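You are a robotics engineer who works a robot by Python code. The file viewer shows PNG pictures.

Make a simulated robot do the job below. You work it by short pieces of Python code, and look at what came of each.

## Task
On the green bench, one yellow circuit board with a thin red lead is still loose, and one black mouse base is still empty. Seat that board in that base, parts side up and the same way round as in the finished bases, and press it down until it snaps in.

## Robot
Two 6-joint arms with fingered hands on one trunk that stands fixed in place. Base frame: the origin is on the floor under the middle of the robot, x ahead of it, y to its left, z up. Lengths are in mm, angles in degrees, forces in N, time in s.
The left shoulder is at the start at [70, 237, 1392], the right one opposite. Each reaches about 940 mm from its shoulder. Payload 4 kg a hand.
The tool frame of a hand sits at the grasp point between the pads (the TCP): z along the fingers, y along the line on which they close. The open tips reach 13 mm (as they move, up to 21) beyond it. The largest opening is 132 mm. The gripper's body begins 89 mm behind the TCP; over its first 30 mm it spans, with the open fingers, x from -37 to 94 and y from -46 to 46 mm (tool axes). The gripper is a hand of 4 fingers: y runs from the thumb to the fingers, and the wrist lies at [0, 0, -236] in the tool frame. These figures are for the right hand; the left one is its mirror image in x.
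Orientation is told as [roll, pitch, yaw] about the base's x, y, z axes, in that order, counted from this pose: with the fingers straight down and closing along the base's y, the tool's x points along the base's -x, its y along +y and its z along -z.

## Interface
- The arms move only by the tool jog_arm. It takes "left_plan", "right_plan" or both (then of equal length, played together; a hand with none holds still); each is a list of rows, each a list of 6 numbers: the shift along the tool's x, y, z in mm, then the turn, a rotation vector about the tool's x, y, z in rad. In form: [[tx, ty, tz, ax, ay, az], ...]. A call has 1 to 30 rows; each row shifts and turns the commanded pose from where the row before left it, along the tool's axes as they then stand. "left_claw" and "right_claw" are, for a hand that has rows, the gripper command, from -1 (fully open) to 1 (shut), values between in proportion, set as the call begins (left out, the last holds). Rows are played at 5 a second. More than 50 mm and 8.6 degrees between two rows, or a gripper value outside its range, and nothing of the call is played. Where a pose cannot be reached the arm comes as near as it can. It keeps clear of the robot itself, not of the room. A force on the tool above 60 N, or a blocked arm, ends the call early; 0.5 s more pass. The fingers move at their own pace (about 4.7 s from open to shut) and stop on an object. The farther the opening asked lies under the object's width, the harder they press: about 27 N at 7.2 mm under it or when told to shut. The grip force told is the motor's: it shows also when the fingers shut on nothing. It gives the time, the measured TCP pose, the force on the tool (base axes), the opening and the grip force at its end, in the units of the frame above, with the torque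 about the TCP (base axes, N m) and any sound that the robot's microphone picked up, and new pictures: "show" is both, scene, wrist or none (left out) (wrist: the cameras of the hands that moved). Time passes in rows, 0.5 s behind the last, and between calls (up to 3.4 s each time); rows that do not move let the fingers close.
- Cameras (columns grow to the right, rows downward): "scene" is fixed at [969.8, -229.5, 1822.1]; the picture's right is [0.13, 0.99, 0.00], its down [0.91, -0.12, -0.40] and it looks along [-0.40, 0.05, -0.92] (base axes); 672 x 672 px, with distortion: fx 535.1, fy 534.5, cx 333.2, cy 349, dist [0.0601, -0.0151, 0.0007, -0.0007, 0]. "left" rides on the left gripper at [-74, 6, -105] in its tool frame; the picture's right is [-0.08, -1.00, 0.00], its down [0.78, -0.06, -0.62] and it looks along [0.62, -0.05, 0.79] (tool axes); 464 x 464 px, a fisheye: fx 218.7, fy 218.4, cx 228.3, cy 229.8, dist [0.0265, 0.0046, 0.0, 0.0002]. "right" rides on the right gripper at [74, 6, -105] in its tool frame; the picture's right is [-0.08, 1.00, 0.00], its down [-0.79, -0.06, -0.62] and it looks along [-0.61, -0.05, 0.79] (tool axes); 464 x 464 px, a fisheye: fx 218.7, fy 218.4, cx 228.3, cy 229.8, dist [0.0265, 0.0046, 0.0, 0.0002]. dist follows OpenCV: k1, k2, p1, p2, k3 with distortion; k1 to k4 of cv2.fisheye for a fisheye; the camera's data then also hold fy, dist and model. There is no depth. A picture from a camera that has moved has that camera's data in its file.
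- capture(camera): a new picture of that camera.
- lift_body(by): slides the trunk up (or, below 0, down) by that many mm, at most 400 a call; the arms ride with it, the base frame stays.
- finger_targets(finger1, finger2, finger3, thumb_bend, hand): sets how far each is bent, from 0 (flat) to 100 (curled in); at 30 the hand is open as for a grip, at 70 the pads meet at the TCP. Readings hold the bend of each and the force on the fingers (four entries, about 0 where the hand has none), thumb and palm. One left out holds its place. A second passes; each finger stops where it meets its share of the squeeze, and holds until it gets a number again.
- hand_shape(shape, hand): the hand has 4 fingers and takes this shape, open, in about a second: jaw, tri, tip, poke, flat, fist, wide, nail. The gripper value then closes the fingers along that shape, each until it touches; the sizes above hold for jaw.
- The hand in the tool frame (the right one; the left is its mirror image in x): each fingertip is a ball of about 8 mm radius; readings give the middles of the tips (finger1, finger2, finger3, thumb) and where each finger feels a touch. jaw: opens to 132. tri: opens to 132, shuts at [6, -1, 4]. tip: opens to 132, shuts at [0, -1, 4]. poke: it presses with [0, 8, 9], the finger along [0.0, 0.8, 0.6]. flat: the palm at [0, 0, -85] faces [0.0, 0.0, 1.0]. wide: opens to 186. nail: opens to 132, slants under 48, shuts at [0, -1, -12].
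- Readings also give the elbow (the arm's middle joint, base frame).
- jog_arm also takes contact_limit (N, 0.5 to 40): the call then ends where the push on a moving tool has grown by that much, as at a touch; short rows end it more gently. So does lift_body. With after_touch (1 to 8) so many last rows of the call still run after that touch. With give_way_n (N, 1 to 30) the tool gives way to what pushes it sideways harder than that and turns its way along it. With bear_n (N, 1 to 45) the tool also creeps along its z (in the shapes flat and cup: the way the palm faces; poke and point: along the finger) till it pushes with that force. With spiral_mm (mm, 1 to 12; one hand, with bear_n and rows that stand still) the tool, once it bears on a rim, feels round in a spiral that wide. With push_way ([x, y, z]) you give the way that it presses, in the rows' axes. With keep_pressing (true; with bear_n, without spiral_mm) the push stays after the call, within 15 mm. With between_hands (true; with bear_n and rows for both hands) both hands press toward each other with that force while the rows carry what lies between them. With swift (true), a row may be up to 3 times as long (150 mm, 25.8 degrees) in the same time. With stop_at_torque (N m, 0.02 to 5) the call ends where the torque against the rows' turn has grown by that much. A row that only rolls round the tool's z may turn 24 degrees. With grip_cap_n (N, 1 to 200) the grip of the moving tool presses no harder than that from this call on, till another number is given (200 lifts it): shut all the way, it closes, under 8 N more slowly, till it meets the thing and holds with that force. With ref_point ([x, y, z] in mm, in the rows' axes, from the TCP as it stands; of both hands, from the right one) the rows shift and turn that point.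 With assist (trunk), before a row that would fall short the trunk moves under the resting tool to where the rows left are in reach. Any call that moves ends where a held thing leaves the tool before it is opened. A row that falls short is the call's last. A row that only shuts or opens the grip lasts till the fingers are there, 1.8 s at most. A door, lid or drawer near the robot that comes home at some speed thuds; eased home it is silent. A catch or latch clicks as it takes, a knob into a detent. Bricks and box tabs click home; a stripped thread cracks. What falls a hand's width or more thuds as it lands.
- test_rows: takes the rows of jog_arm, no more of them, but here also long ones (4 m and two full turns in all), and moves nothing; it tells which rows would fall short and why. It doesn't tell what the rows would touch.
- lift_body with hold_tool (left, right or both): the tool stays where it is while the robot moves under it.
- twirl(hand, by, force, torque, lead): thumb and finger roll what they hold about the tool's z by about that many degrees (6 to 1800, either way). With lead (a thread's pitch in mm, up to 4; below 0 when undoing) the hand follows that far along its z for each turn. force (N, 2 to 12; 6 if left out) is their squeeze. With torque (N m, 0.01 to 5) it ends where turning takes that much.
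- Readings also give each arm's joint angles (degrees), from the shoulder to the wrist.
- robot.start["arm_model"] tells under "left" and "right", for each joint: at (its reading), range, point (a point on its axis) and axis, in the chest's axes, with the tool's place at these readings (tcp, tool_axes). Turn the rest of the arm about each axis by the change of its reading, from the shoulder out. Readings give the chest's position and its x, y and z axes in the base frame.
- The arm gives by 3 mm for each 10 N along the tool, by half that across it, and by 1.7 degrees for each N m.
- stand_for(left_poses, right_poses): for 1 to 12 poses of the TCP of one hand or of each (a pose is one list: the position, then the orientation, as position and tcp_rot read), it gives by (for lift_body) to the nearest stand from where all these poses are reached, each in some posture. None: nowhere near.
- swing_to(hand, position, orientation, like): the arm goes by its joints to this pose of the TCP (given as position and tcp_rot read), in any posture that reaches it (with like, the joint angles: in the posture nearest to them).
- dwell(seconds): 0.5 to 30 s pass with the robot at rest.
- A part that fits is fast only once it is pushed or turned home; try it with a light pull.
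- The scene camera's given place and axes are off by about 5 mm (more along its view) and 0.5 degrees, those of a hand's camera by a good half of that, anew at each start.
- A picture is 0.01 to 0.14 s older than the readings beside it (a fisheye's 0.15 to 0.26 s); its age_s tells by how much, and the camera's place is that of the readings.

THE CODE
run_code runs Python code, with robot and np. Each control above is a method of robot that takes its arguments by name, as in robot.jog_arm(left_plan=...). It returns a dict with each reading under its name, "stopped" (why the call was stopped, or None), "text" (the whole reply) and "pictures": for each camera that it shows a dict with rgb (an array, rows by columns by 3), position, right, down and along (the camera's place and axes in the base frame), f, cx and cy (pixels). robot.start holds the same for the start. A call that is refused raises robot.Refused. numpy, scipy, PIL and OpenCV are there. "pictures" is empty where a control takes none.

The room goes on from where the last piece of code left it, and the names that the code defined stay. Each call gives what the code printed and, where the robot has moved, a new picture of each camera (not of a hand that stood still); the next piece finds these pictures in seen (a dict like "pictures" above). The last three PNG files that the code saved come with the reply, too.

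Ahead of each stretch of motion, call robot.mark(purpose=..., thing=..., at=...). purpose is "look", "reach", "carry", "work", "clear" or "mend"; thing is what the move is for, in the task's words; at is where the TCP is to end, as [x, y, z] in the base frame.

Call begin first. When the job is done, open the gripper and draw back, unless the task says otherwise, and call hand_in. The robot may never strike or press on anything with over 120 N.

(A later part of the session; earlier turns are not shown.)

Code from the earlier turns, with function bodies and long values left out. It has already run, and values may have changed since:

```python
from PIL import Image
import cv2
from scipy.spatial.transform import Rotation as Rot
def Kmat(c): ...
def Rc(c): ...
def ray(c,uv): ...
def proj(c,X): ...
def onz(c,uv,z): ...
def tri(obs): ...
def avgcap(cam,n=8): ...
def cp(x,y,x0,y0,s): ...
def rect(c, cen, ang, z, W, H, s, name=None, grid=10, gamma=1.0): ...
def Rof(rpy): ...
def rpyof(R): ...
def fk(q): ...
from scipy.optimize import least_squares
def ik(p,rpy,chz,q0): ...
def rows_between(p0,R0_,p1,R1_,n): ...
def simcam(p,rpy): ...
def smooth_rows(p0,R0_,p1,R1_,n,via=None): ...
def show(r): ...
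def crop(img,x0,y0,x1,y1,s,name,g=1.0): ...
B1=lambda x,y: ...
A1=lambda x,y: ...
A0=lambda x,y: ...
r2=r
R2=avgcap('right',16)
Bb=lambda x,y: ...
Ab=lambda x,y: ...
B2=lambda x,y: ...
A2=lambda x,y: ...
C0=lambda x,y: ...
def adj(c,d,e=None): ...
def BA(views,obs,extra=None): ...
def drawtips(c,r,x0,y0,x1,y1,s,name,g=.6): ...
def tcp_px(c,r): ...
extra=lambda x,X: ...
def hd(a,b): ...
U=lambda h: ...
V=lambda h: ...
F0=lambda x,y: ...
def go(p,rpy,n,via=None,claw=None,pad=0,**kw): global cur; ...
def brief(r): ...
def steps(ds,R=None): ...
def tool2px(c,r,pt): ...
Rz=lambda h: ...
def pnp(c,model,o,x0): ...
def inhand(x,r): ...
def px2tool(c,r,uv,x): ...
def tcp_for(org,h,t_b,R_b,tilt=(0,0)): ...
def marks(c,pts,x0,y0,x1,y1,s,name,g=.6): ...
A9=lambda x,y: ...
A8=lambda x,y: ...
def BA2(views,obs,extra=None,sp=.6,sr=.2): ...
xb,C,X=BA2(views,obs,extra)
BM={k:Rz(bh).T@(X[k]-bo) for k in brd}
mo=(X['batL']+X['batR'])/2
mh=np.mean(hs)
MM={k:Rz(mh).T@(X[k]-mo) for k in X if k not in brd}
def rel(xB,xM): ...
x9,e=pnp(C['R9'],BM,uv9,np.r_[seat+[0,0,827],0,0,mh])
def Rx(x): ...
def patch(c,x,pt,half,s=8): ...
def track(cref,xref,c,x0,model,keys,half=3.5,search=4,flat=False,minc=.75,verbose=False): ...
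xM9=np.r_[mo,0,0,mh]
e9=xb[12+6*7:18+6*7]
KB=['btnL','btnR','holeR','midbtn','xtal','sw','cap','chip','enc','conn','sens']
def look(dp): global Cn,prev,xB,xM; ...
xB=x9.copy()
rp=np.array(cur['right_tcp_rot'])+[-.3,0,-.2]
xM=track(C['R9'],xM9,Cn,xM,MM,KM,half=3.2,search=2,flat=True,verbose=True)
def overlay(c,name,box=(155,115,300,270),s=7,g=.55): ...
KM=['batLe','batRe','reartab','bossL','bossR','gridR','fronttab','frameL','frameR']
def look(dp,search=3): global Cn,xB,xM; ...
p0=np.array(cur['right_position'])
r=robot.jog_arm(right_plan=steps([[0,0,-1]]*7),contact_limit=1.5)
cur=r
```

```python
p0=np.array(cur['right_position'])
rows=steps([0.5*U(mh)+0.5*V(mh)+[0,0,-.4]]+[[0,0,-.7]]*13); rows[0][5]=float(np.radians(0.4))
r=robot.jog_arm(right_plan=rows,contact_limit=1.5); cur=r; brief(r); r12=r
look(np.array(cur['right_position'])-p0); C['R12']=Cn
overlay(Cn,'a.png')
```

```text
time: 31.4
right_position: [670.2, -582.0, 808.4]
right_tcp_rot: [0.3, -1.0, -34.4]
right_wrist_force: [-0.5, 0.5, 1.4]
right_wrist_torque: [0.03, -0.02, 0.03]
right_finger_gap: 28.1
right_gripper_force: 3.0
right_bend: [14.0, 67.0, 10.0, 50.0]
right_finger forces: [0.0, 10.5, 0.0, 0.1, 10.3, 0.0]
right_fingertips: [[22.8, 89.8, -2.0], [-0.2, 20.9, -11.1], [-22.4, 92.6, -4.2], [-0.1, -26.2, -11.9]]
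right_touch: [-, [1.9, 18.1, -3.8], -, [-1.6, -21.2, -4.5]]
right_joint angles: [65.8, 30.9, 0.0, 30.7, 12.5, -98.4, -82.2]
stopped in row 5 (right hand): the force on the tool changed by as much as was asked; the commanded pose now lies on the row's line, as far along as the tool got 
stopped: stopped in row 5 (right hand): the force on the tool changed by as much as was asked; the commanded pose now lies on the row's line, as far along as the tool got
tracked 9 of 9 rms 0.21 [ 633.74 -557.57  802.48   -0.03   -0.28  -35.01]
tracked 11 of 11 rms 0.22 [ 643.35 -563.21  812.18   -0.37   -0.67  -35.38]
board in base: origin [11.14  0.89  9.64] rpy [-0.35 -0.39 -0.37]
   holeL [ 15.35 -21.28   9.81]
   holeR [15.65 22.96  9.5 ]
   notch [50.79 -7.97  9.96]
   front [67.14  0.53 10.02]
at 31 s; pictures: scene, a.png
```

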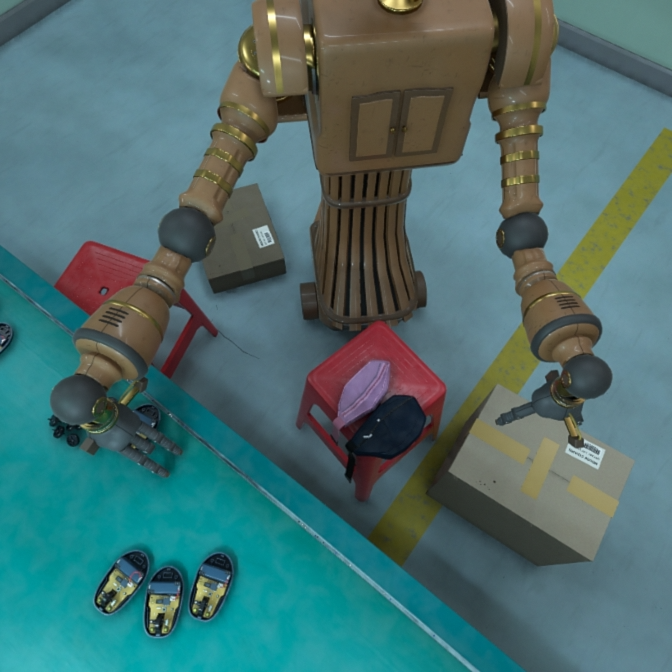

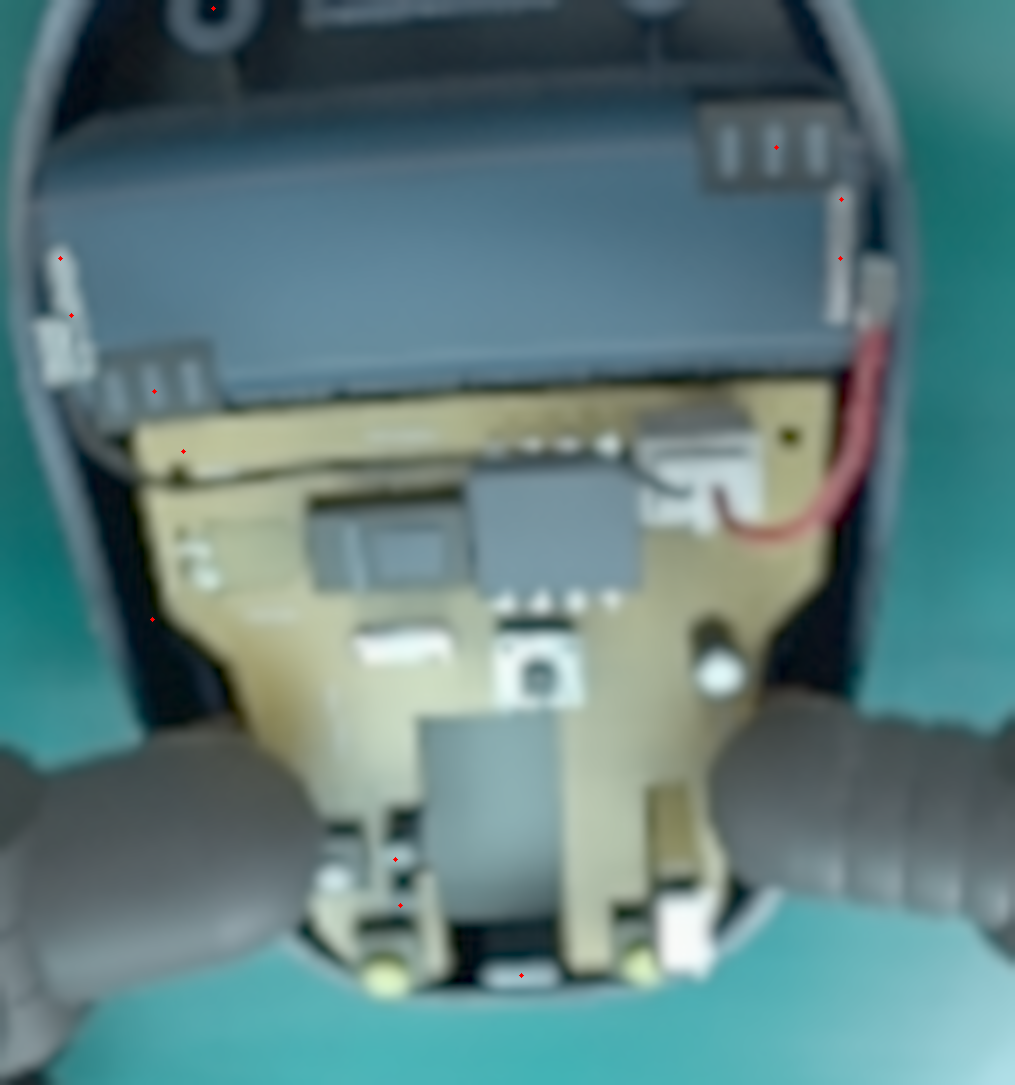

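```python
KM=['batRe','reartab','bossL','bossR','gridR','fronttab','frameL','frameR']
p0=np.array(cur['right_position'])
rows=steps([-0.2*U(mh)-0.55*V(mh)+[0,0,.2],[0,0,0]]+[[0,0,-.5]]*6)
r=robot.jog_arm(right_plan=rows,contact_limit=1.5); cur=r; brief(r); r13=r
look(np.array(cur['right_position'])-p0); C['R13']=Cn
overlay(Cn,'a.png')
```

```text
time: 33.2
right_position: [670.5, -584.1, 807.9]
right_tcp_rot: [0.2, -1.0, -34.4]
right_wrist_force: [-0.5, 0.0, 1.0]
right_wrist_torque: [0.02, -0.01, 0.02]
right_finger_gap: 27.3
right_gripper_force: 2.9
right_bend: [14.0, 68.0, 8.0, 50.0]
right_finger forces: [0.0, 11.6, 0.1, 0.1, 23.8, 0.0]
right_fingertips: [[22.8, 89.8, -2.0], [-0.2, 20.9, -11.1], [-23.2, 95.6, -6.7], [-0.1, -24.5, -12.2]]
right_touch: [-, [0.9, 17.6, -4.4], -, [-4.0, -20.0, -2.7]]
right_joint angles: [66.1, 31.0, 0.0, 30.0, 12.3, -98.1, -82.4]
stopped in row 6 (right hand): the force on the tool changed by as much as was asked; the commanded pose now lies on the row's line, as far along as the tool got 
stopped: stopped in row 6 (right hand): the force on the tool changed by as much as was asked; the commanded pose now lies on the row's line, as far along as the tool got
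tracked 8 of 8 rms 0.21 [ 634.74 -558.47  802.33   -0.06   -0.37  -36.51]
tracked 11 of 11 rms 0.71 [ 642.41 -565.69  811.86    2.78   -1.31  -34.54]
board in base: origin [10.52 -1.25  9.46] rpy [ 2.85 -0.94  1.97]
   holeL [ 15.65 -23.21   8.44]
   holeR [14.11 20.96 10.6 ]
   notch [50.5  -8.47  9.68]
   front [66.48  0.67 10.37]
at 33 s; pictures: scene, a.png
```

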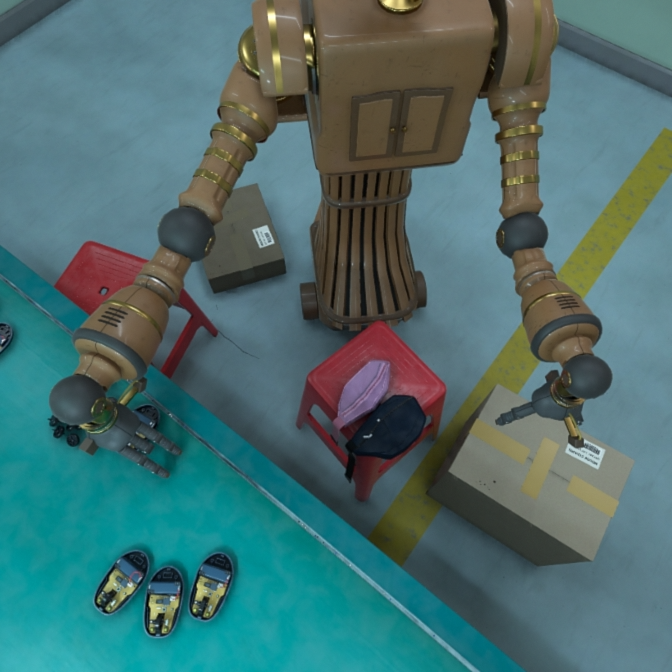

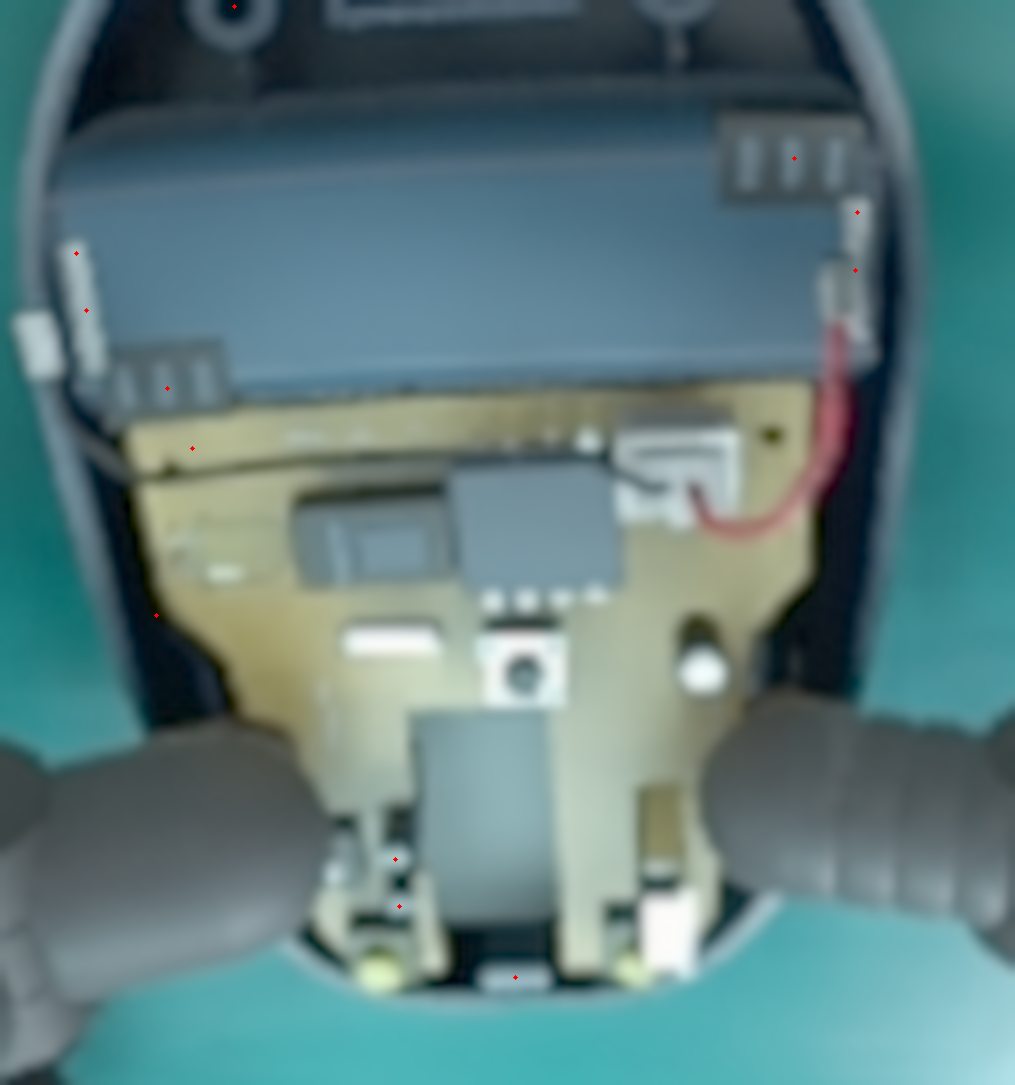

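```python
robot.mark(purpose='carry',thing='yellow circuit board',at=cur['right_position'])
r=robot.jog_arm(right_plan=[[0.]*6]*3,right_claw=0.40); cur=r; brief(r); r14=r
Cn=adj(avgcap('right',12),xb[:6],e9); C['R14']=Cn
try: look(np.array([0,0,-4.]),search=4)
except Exception as ex: print(ex)
overlay(Cn,'a.png')
```

```text
time: 35.1
right_position: [670.0, -584.5, 808.1]
right_tcp_rot: [0.2, -1.0, -34.4]
right_wrist_force: [1.0, 0.5, 0.2]
right_mean force: [0.14, 0.5, 1.49]
right_wrist_torque: [0.0, 0.04, -0.02]
right_finger_gap: 40.1
right_gripper_force: 4.7
right_bend: [3.0, 62.0, 4.0, 42.0]
right_finger forces: [0.1, 0.4, 0.0, 0.0, 20.0, 0.1]
right_fingertips: [[22.1, 100.4, -9.5], [0.4, 28.3, -12.0], [-22.7, 100.0, -10.0], [-0.1, -31.0, -12.7]]
right_touch: [-, [4.6, 24.2, -2.3], -, [-5.7, -26.1, -3.4]]
right_joint angles: [66.0, 31.0, 0.0, 30.3, 12.3, -98.3, -82.4] 
stopped: None
tracked 8 of 8 rms 0.21 [ 634.02 -562.14  803.19   -0.01   -0.29  -38.44]
tracked 2 of 11 rms 0.0 [ 637.89 -558.85  822.17   60.56  -36.21  -40.46]
board in base: origin [ 1.08  4.98 18.98] rpy [ 60.56 -35.92  -2.02]
   holeL [15.52 -6.43  5.92]
   holeR [-6.28 16.13 37.11]
   notch [37.45 -0.53 36.2 ]
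   front [46.4   3.38 51.83]
at 35 s; pictures: scene, right, a.png
```

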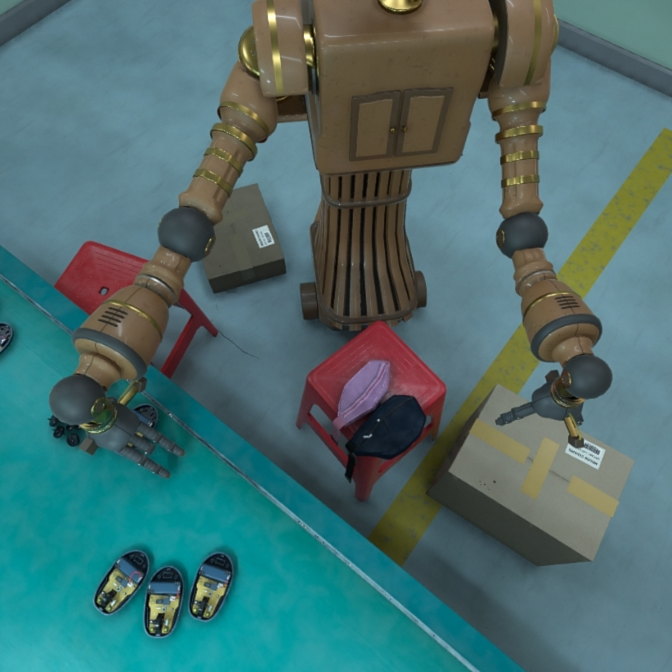

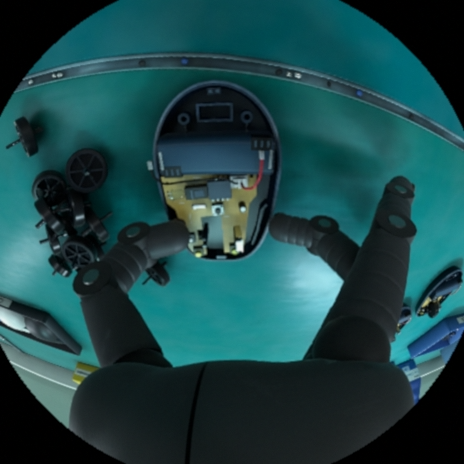

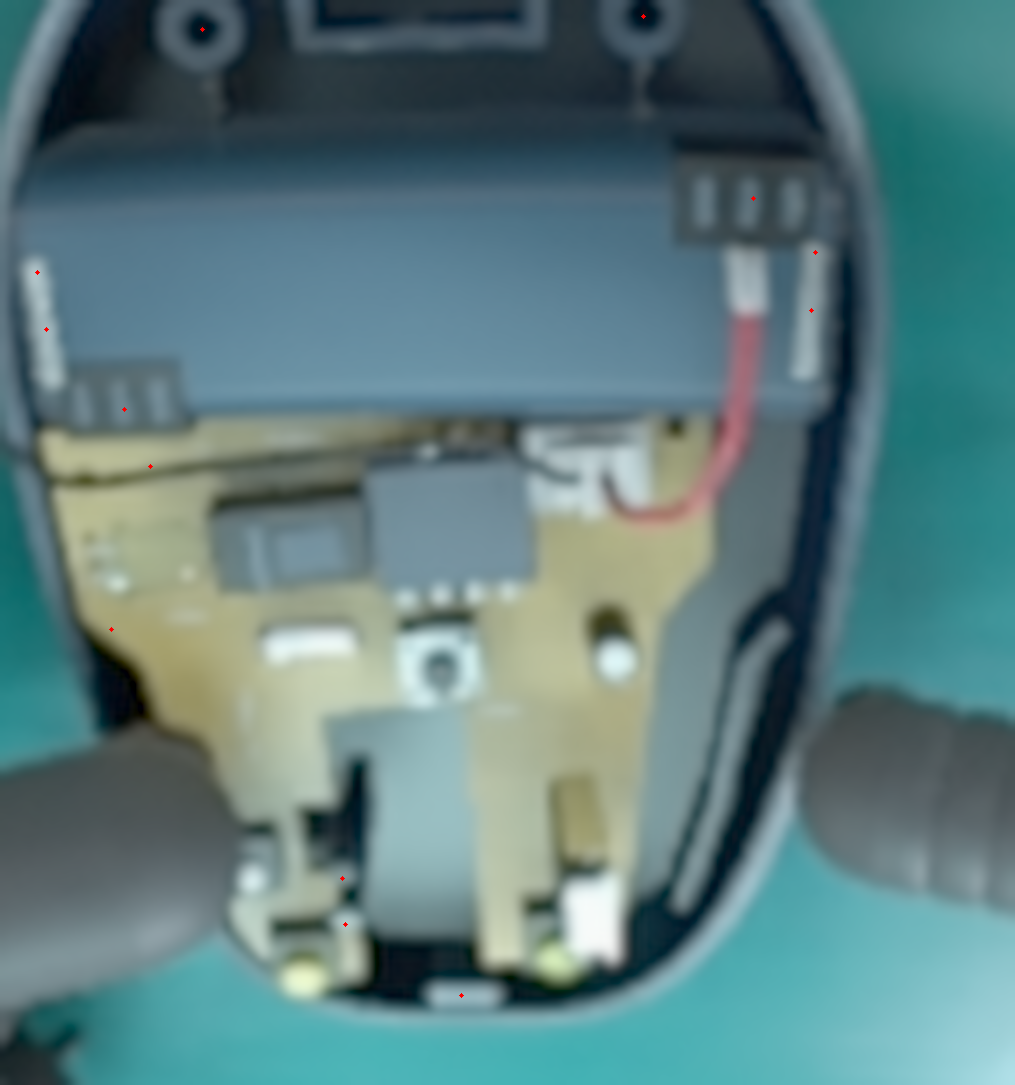

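```python
o14=dict(btnL=(303,976),btnR=(555,960),holeR=(676,428),midbtn=(254,877),xtal=(311,646),sw=(441,668),cap=(616,660),slotL=(326,720),prongRi=(481,968),chip=(450,520),enc=(592,917),redtip=(746,280))
xB,e=pnp(Cn,BM,{k:np.array(cp(*p,155,115,7)) for k,p in o14.items()},np.r_[640,-570,812,0,0,-35]); print(xB,e); rel(xB,xM)
xB=track(C['R9'],x9,Cn,xB,BM,KB,half=3.2,search=2,verbose=True); rel(xB,xM)
def toolpt_in(x,c,pt):
    # tool point -> object frame, via the camera's own pose
    c0=adj(R2,xb[:6]); Rt=Rof(r2['right_tcp_rot']); pc=Rc(c0).T@(np.array(r2['right_position'])+Rt@np.array(pt,float)-c0['position'])
    return Rx(x).T@(c['position']+Rc(c)@pc-x[:3])
for n,pt in [('thumb touch',[-5.7,-26.1,-3.4]),('thumb ctr',[-.1,-31,-12.7]),('f touch',[4.6,24.2,-2.3])]: print(n,toolpt_in(xB,Cn,pt),toolpt_in(xM,Cn,pt))
for n,pt in [('thumb touch',[-1,-21.1,-4]),('thumb ctr',[-.1,-26.2,-11.9]),('f touch',[3,17.2,-4.2])]: print('before',n,toolpt_in(x9,C['R9'],pt))
r=robot.dwell(seconds=1.0); cur=r; brief(r)
crop(Cn['rgb'],160,200,230,268,14,'a.png',.5);
crop(C['R8']['rgb'],170,200,240,268,14,'b.png',.5);
crop(C['R3']['rgb'],140,200,210,268,14,'c.png',.4);
```

```text
[ 639.47 -572.07  808.77   -3.42   -2.75  -35.8 ] 0.26126738631930907
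board in base: origin [10.47 -4.39  5.53] rpy [-3.39 -2.46  2.65]
   holeL [ 15.78 -26.28   7.03]
   holeR [13.87 17.85  4.38]
   notch [ 50.47 -11.14   7.74]
   front [66.36 -1.81  7.93]
tracked 9 of 11 rms 0.24 [ 638.52 -571.4   810.47   -1.92   -2.25  -35.46]
{'btnL': [0.3, 0.1], 'midbtn': [-0.8, -0.1], 'xtal': [0.2, -0.0], 'sw': [-0.0, -0.0], 'cap': [0.0, -0.2], 'chip': [-0.0, 0.4], 'enc': [0.0, -0.0], 'conn': [-0.0, 0.2], 'sens': [-0.1, -0.2]}
board in base: origin [ 9.32 -4.45  7.24] rpy [-1.9  -1.96  2.98]
   holeL [ 14.79 -26.33   8.13]
   holeR [12.56 17.83  6.63]
   notch [ 49.39 -10.97   8.88]
   front [65.22 -1.54  9.15]
thumb touch [ 37.08 -16.12  -0.67] [ 47.18 -18.64   8.37]
thumb ctr [ 31.73 -21.47   8.54] [ 41.78 -23.96  17.56]
f touch [26.15 34.04  0.48] [33.67 30.9   7.48]
before thumb touch [ 32.62 -18.88  -1.02]
before thumb ctr [ 31.68 -24.08   6.81]
before f touch [28.12 19.36 -0.46]
time: 36.1
right_position: [668.7, -583.2, 807.7]
right_tcp_rot: [0.2, -1.0, -34.4]
right_wrist_force: [-0.5, -0.4, 0.2]
right_mean force: [-0.15, -0.4, 0.48]
right_wrist_torque: [-0.03, 0.01, 0.02]
right_finger_gap: 38.1
right_gripper_force: 0.7
right_bend: [6.0, 62.0, 8.0, 44.0]
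right_finger forces: [0.0, 0.6, 0.0, 0.1, 20.6, 0.0]
right_fingertips: [[23.0, 98.8, -8.0], [0.8, 27.1, -10.0], [-23.2, 95.9, -6.3], [-0.8, -29.8, -11.8]]
right_touch: [-, [4.8, 22.7, -2.4], -, [-5.1, -24.8, -3.2]]
right_joint angles: [66.0, 31.1, 0.0, 30.3, 12.3, -98.3, -82.5] 
stopped: None
at 36 s; pictures: scene, a.png, b.png, c.png
```

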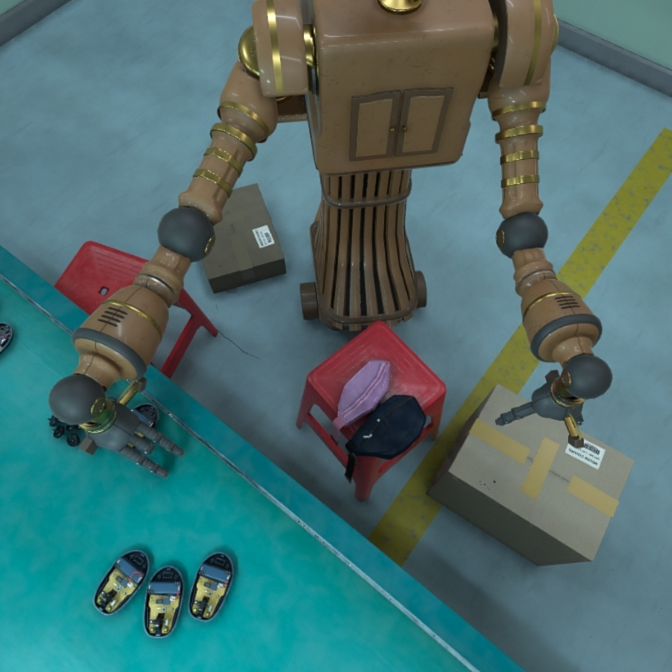

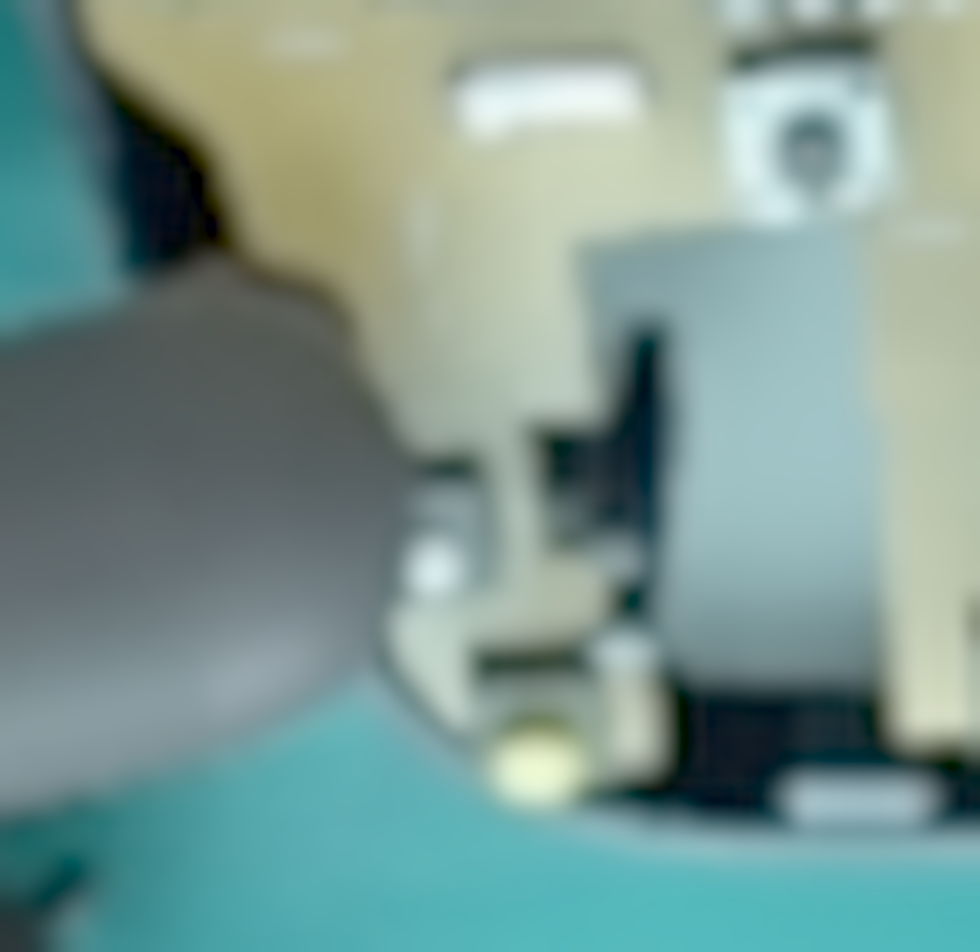

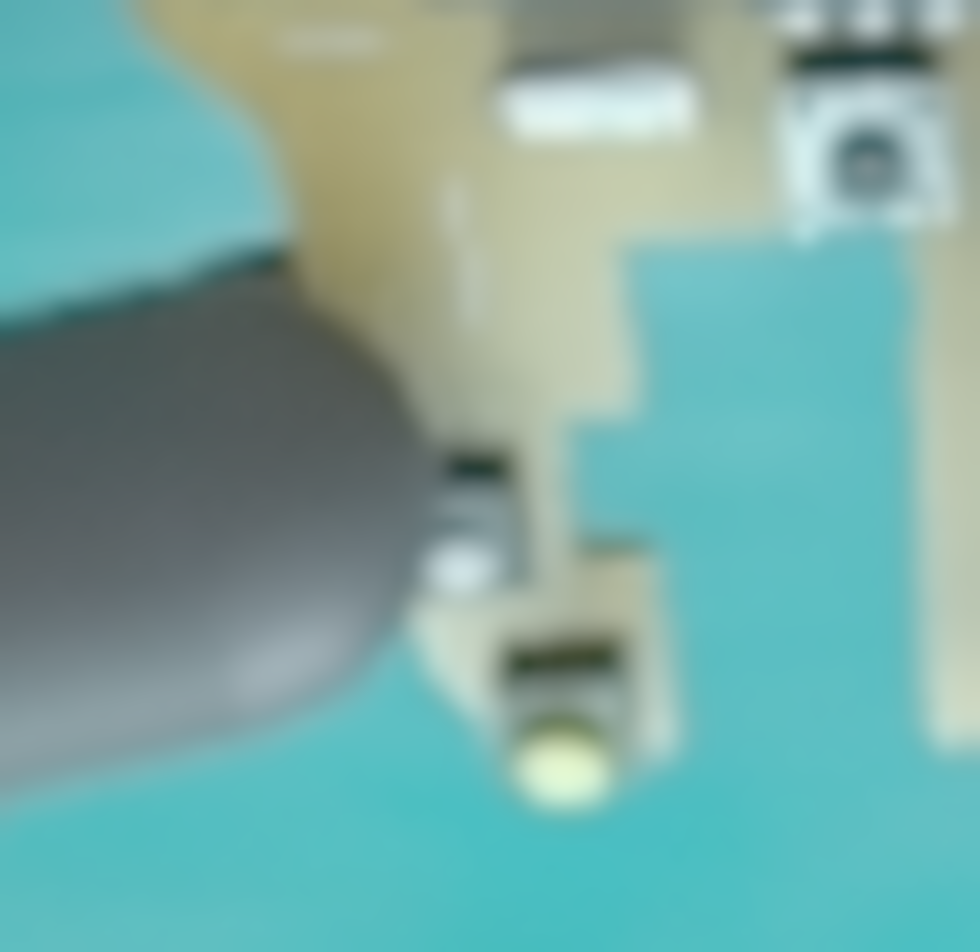

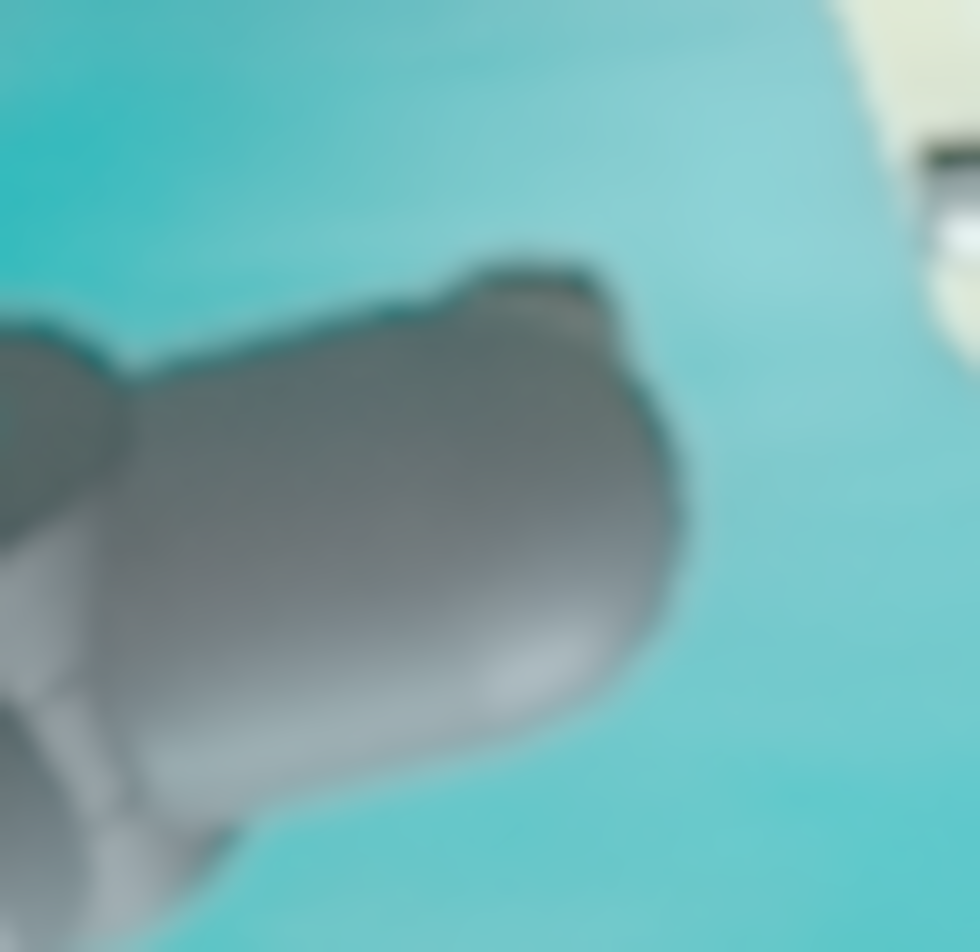

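```python
xM14=xM.copy(); xB14=xB.copy()
look(np.array([0,0,0.]),search=3); C['R15']=Cn; xM15=xM.copy(); xB15=xB.copy()
crop(Cn['rgb'],145,135,290,270,7,'a.png',.6)
def rectx(c,x,u0,v0,z,W,H,s,g=.55,grid=5):
    return rect(c,x[:3]+Rx(x)@[u0,v0,z],x[5],(x[:3]+Rx(x)@[u0,v0,z])[2],W,H,s,None,grid,g)
rows_=[]
for z in [5,7]:
    rows_.append(np.hstack([rectx(c,x,38,0,z,66,70,6) for c,x in [(C['R1'],xM9),(C['R8'],xM9),(C['S0'],xM9),(Cn,xM)]]))
Image.fromarray(np.vstack(rows_)).save('b.png')
toM=lambda P_:Rz(mh).T@(P_-mo)
for n,o in dict(ribLfront=[('R1',A1(415,855)),('R1b',Ab(408,777)),('R2',A2(520,815))][:2],ribLknee=[('R1',A1(305,683)),('R1b',Ab(290,622)),('R2',A2(358,650)),('R8',A8(400,688))],
   ribRfront=[('R1',A1(740,805)),('R1b',Ab(694,722))],
   ledgeLfrontinner=[('R1',A1(347,612)),('R1b',Ab(326,555)),('R2',A2(370,572)),('R8',A8(410,603))],postfoot=[('R1',A1(490,735)),('R1b',Ab(465,658)),('R2',A2(533,675)),('R8',A8(593,712))]).items():
    P_,e=tri([(C[a],b) for a,b in o]); print(n,toM(P_),e)
```

```text
tracked 8 of 8 rms 0.25 [ 632.47 -561.3   801.93    0.     -0.34  -39.46]
tracked 10 of 11 rms 0.68 [ 638.27 -570.8   809.45   -2.32   -1.73  -33.26]
board in base: origin [10.56 -3.65  7.46] rpy [-2.29 -1.39  6.2 ]
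   holeL [ 17.25 -25.17   8.46]
   holeR [12.54 18.78  6.66]
   notch [50.94 -7.9   8.77]
   front [66.22  2.4   8.82]
ribLfront [ 66.45 -24.02  -1.33] [array([-0. ,  0.1]), array([-0. , -0.1])]
ribLknee [ 33.99 -25.07   4.89] [array([0.1, 0.7]), array([0. , 0.4]), array([-0.4, -0.5]), array([ 0.2, -0.7])]
ribRfront [61.74 19.37  4.44] [array([0. , 0.1]), array([-0. , -0.1])]
ledgeLfrontinner [ 27.   -17.76   2.08] [array([0.2, 0.1]), array([-0.2,  0.1]), array([-0.1, -0.1]), array([ 0.2, -0.1])]
postfoot [47.7  -7.47  1.08] [array([ 0.2, -0.2]), array([-0.2,  0.4]), array([-0.1, -0.2]), array([ 0.1, -0.1])]
at 36 s; pictures: a.png, b.png
```

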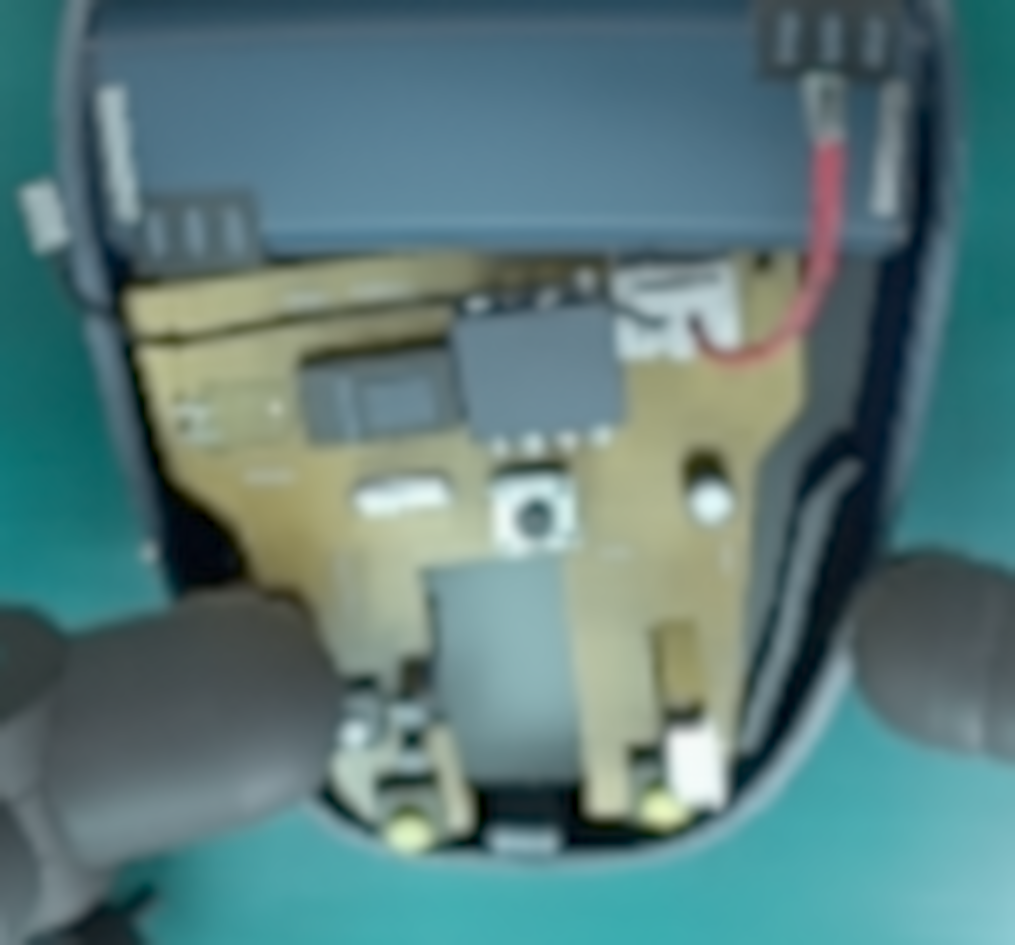

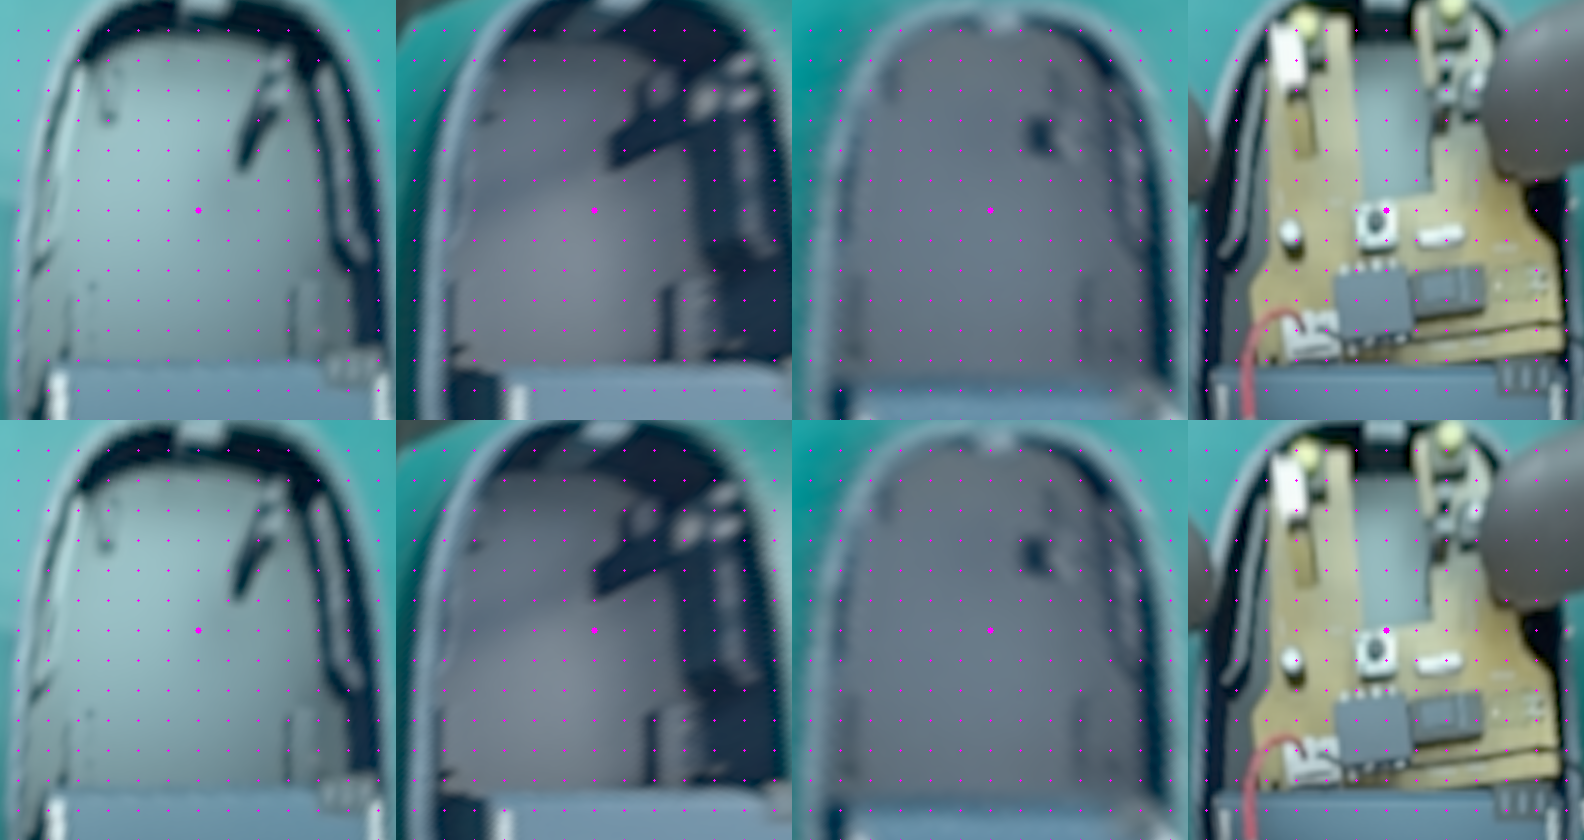

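```python
c0=adj(R2,xb[:6]); Rt2=Rof(r2['right_tcp_rot']); HE_R=Rc(c0).T@Rt2; HE_t=Rc(c0).T@(np.array(r2['right_position'])-c0['position'])
def toolpose(c): return c['position']+Rc(c)@HE_t, Rc(c)@HE_R
def tool_in_base(c,xM):
    p,R=toolpose(c); return Rx(xM).T@(p-xM[:3]), Rx(xM).T@R
def rows_from(poses):
    return [[float(x) for x in np.r_[Ra.T@(pb-pa),Rot.from_matrix(Ra.T@Rb_).as_rotvec()]] for (pa,Ra),(pb,Rb_) in zip(poses[:-1],poses[1:])]
def moved(pose,piv,rpy,d):
    D=Rot.from_euler('xyz',rpy,degrees=True).as_matrix(); piv=np.array(piv,float); return (D@(pose[0]-piv)+piv+np.array(d,float),D@pose[1])
T0=tool_in_base(Cn,xM); print(T0[0],rpyof(T0[1]))
piv=[51.5,-8.15,9]
poses=[T0,moved(T0,piv,[0,0,0],[0,0,2]),moved(T0,piv,[.5,0,0],[-.1,-.1,4])]+[moved(T0,piv,[.5+1.5*a,0,-6*a],[-.1-.4*a,-.1-.5*a,4]) for a in [.25,.5,.75,1]]
rows=rows_from(poses); t=robot.test_rows(right_plan=rows)['text']; print(t[:30])
robot.mark(purpose='mend',thing='yellow circuit board caught on the thumb nail',at=[670,-584,812])
p0=np.array(cur['right_position'])
r=robot.jog_arm(right_plan=rows,contact_limit=3); cur=r; brief(r)
xB=xB+[0,0,0,2,0,-6]; 
try: look(Rx(xM)@[-1.5,3.6,4],search=4)
except Exception as ex: print(ex)
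C['R16']=Cn
crop(Cn['rgb'],145,135,290,270,7,'a.png',.6);
```

```text
[41.58  7.32  5.3 ] [ 0.42 -0.75  4.79]
every row is in reach
right fi
time: 37.7
right_position: [671.1, -584.3, 811.9]
right_tcp_rot: [2.5, -1.0, -40.4]
right_wrist_force: [-0.3, -0.9, 0.8]
right_wrist_torque: [-0.03, 0.0, 0.0]
right_finger_gap: 39.3
right_gripper_force: 0.0
right_bend: [2.0, 62.0, 3.0, 44.0]
right_finger forces: [0.0, 0.0, 0.1, 0.1, 19.8, 0.0]
right_fingertips: [[22.7, 101.8, -12.4], [-0.7, 27.7, -10.3], [-23.0, 100.8, -11.3], [-0.8, -29.8, -11.8]]
right_touch: [-, -, -, [-4.5, -23.6, -3.3]]
right_joint angles: [65.4, 31.9, 0.0, 31.6, 15.0, -98.5, -76.4] 
stopped: None
tracked 8 of 8 rms 0.13 [ 633.74 -559.22  802.67   -0.     -0.4   -41.25]
tracked 11 of 11 rms 0.5 [ 640.77 -567.11  814.06   -0.24   -1.72  -39.58]
board in base: origin [10.56 -1.3  11.32] rpy [-0.22 -1.32  1.66]
   holeL [ 15.55 -23.31  11.52]
   holeR [14.29 20.91 11.3 ]
   notch [50.48 -8.75 12.27]
   front [66.52  0.32 12.61]
at 38 s; pictures: scene, right, a.png
```

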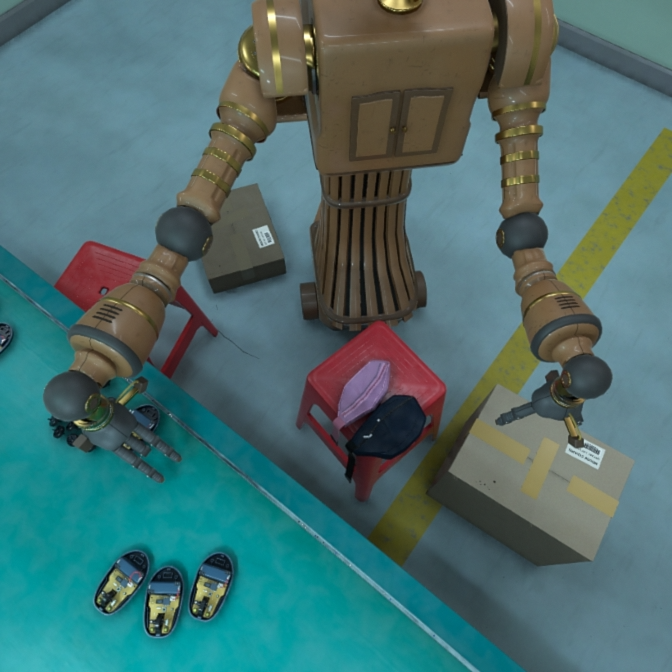

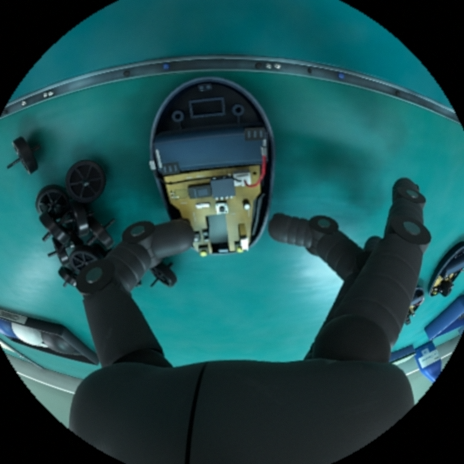

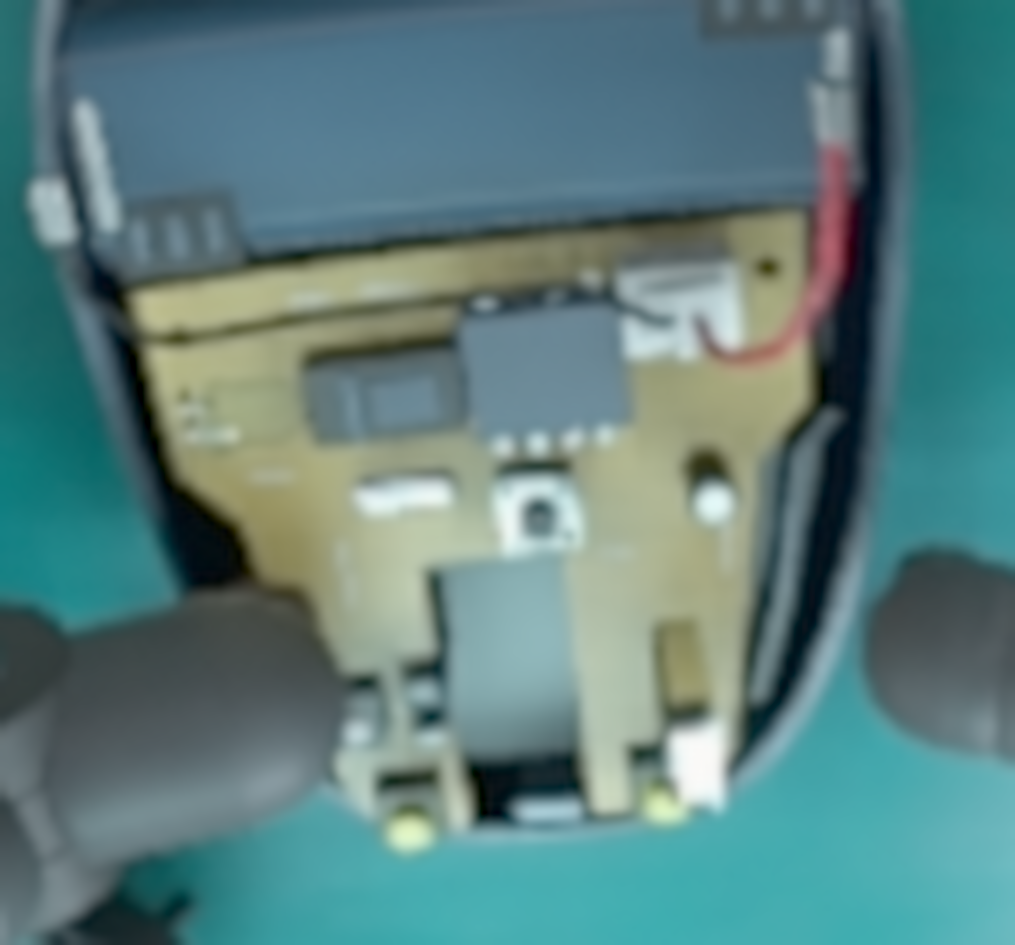

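```python
KB=['btnL','btnR','holeR','xtal','sw','cap','chip','enc','conn','sens']
xB=track(C['R9'],x9,Cn,xB,BM,KB,half=3.2,search=2,verbose=True); tB,RB=rel(xB,xM)
def board_move(piv,rpy,d,n,limit=3,search=3,**kw):
    global cur,xB
    T0=tool_in_base(Cn,xM); rpy=np.array(rpy,float); d=np.array(d,float)
    poses=[moved(T0,piv,rpy*a,d*a) for a in np.linspace(0,1,n+1)]
    rows=rows_from(poses); t=robot.test_rows(right_plan=rows)['text']
    if not t.startswith('every'): print(t); return
    r=robot.jog_arm(right_plan=rows,contact_limit=limit,**kw); cur=r; brief(r)
    Bp=(Rx(xM).T@(xB[:3]-xM[:3]),Rx(xM).T@Rx(xB)); pn,Rn=moved(Bp,piv,rpy,d)
    xB=np.r_[xM[:3]+Rx(xM)@pn,Rot.from_matrix(Rx(xM)@Rn).as_euler('xyz',degrees=True)]
    try: look(np.zeros(3),search=search)
    except Exception as ex: print(ex)
    crop(Cn['rgb'],145,135,290,270,7,'a.png',.6)
yaw=Rot.from_matrix(RB).as_euler('xyz',degrees=True)[2]
board_move([51,-9,12],[0,-5,-0.85*yaw],[-.1,0,-.2],4); C['R17']=Cn
```

```text
tracked 10 of 10 rms 0.49 [ 640.73 -567.01  814.18   -0.45   -1.79  -39.77]
{'btnL': [-0.2, -0.0], 'btnR': [0.1, 0.2], 'holeR': [0.6, 0.2], 'xtal': [0.6, 0.1], 'sw': [-0.2, 0.0], 'cap': [0.0, -0.3], 'chip': [-1.8, -0.7], 'enc': [0.1, -0.6], 'conn': [0.0, 0.5], 'sens': [-0.2, 0.1]}
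board in base: origin [10.46 -1.25 11.44] rpy [-0.44 -1.39  1.47]
   holeL [ 15.38 -23.28  11.72]
   holeR [14.26 20.95 11.35]
   notch [50.36 -8.83 12.47]
   front [66.43  0.19 12.8 ]
time: 38.9
right_position: [670.8, -584.0, 811.5]
right_tcp_rot: [2.4, -5.9, -41.8]
right_wrist_force: [-0.5, -0.4, -0.1]
right_wrist_torque: [-0.05, -0.02, 0.0]
right_finger_gap: 39.0
right_gripper_force: 0.0
right_bend: [2.0, 62.0, 2.0, 45.0]
right_finger forces: [0.0, 0.0, 0.1, 0.0, 19.9, 0.0]
right_fingertips: [[22.7, 101.8, -12.4], [-0.7, 27.7, -10.3], [-22.6, 102.5, -12.3], [-0.6, -28.9, -12.8]]
right_touch: [-, -, -, [-4.3, -23.2, -3.6]]
right_joint angles: [57.5, 32.8, 0.0, 44.9, 18.0, -99.7, -71.9] 
stopped: None
tracked 8 of 8 rms 0.26 [ 634.31 -559.81  802.64   -0.07   -0.43  -40.67]
tracked 10 of 10 rms 0.65 [ 642.05 -566.42  811.48    0.33   -7.13  -40.96]
board in base: origin [10.24  0.03  8.77] rpy [ 0.4  -6.7  -0.29]
   holeL [ 14.47 -22.14   9.14]
   holeR [14.68 22.11  9.41]
   notch [49.64 -8.77 13.35]
   front [65.86 -0.25 15.31]
at 39 s; pictures: scene, right, a.png
```

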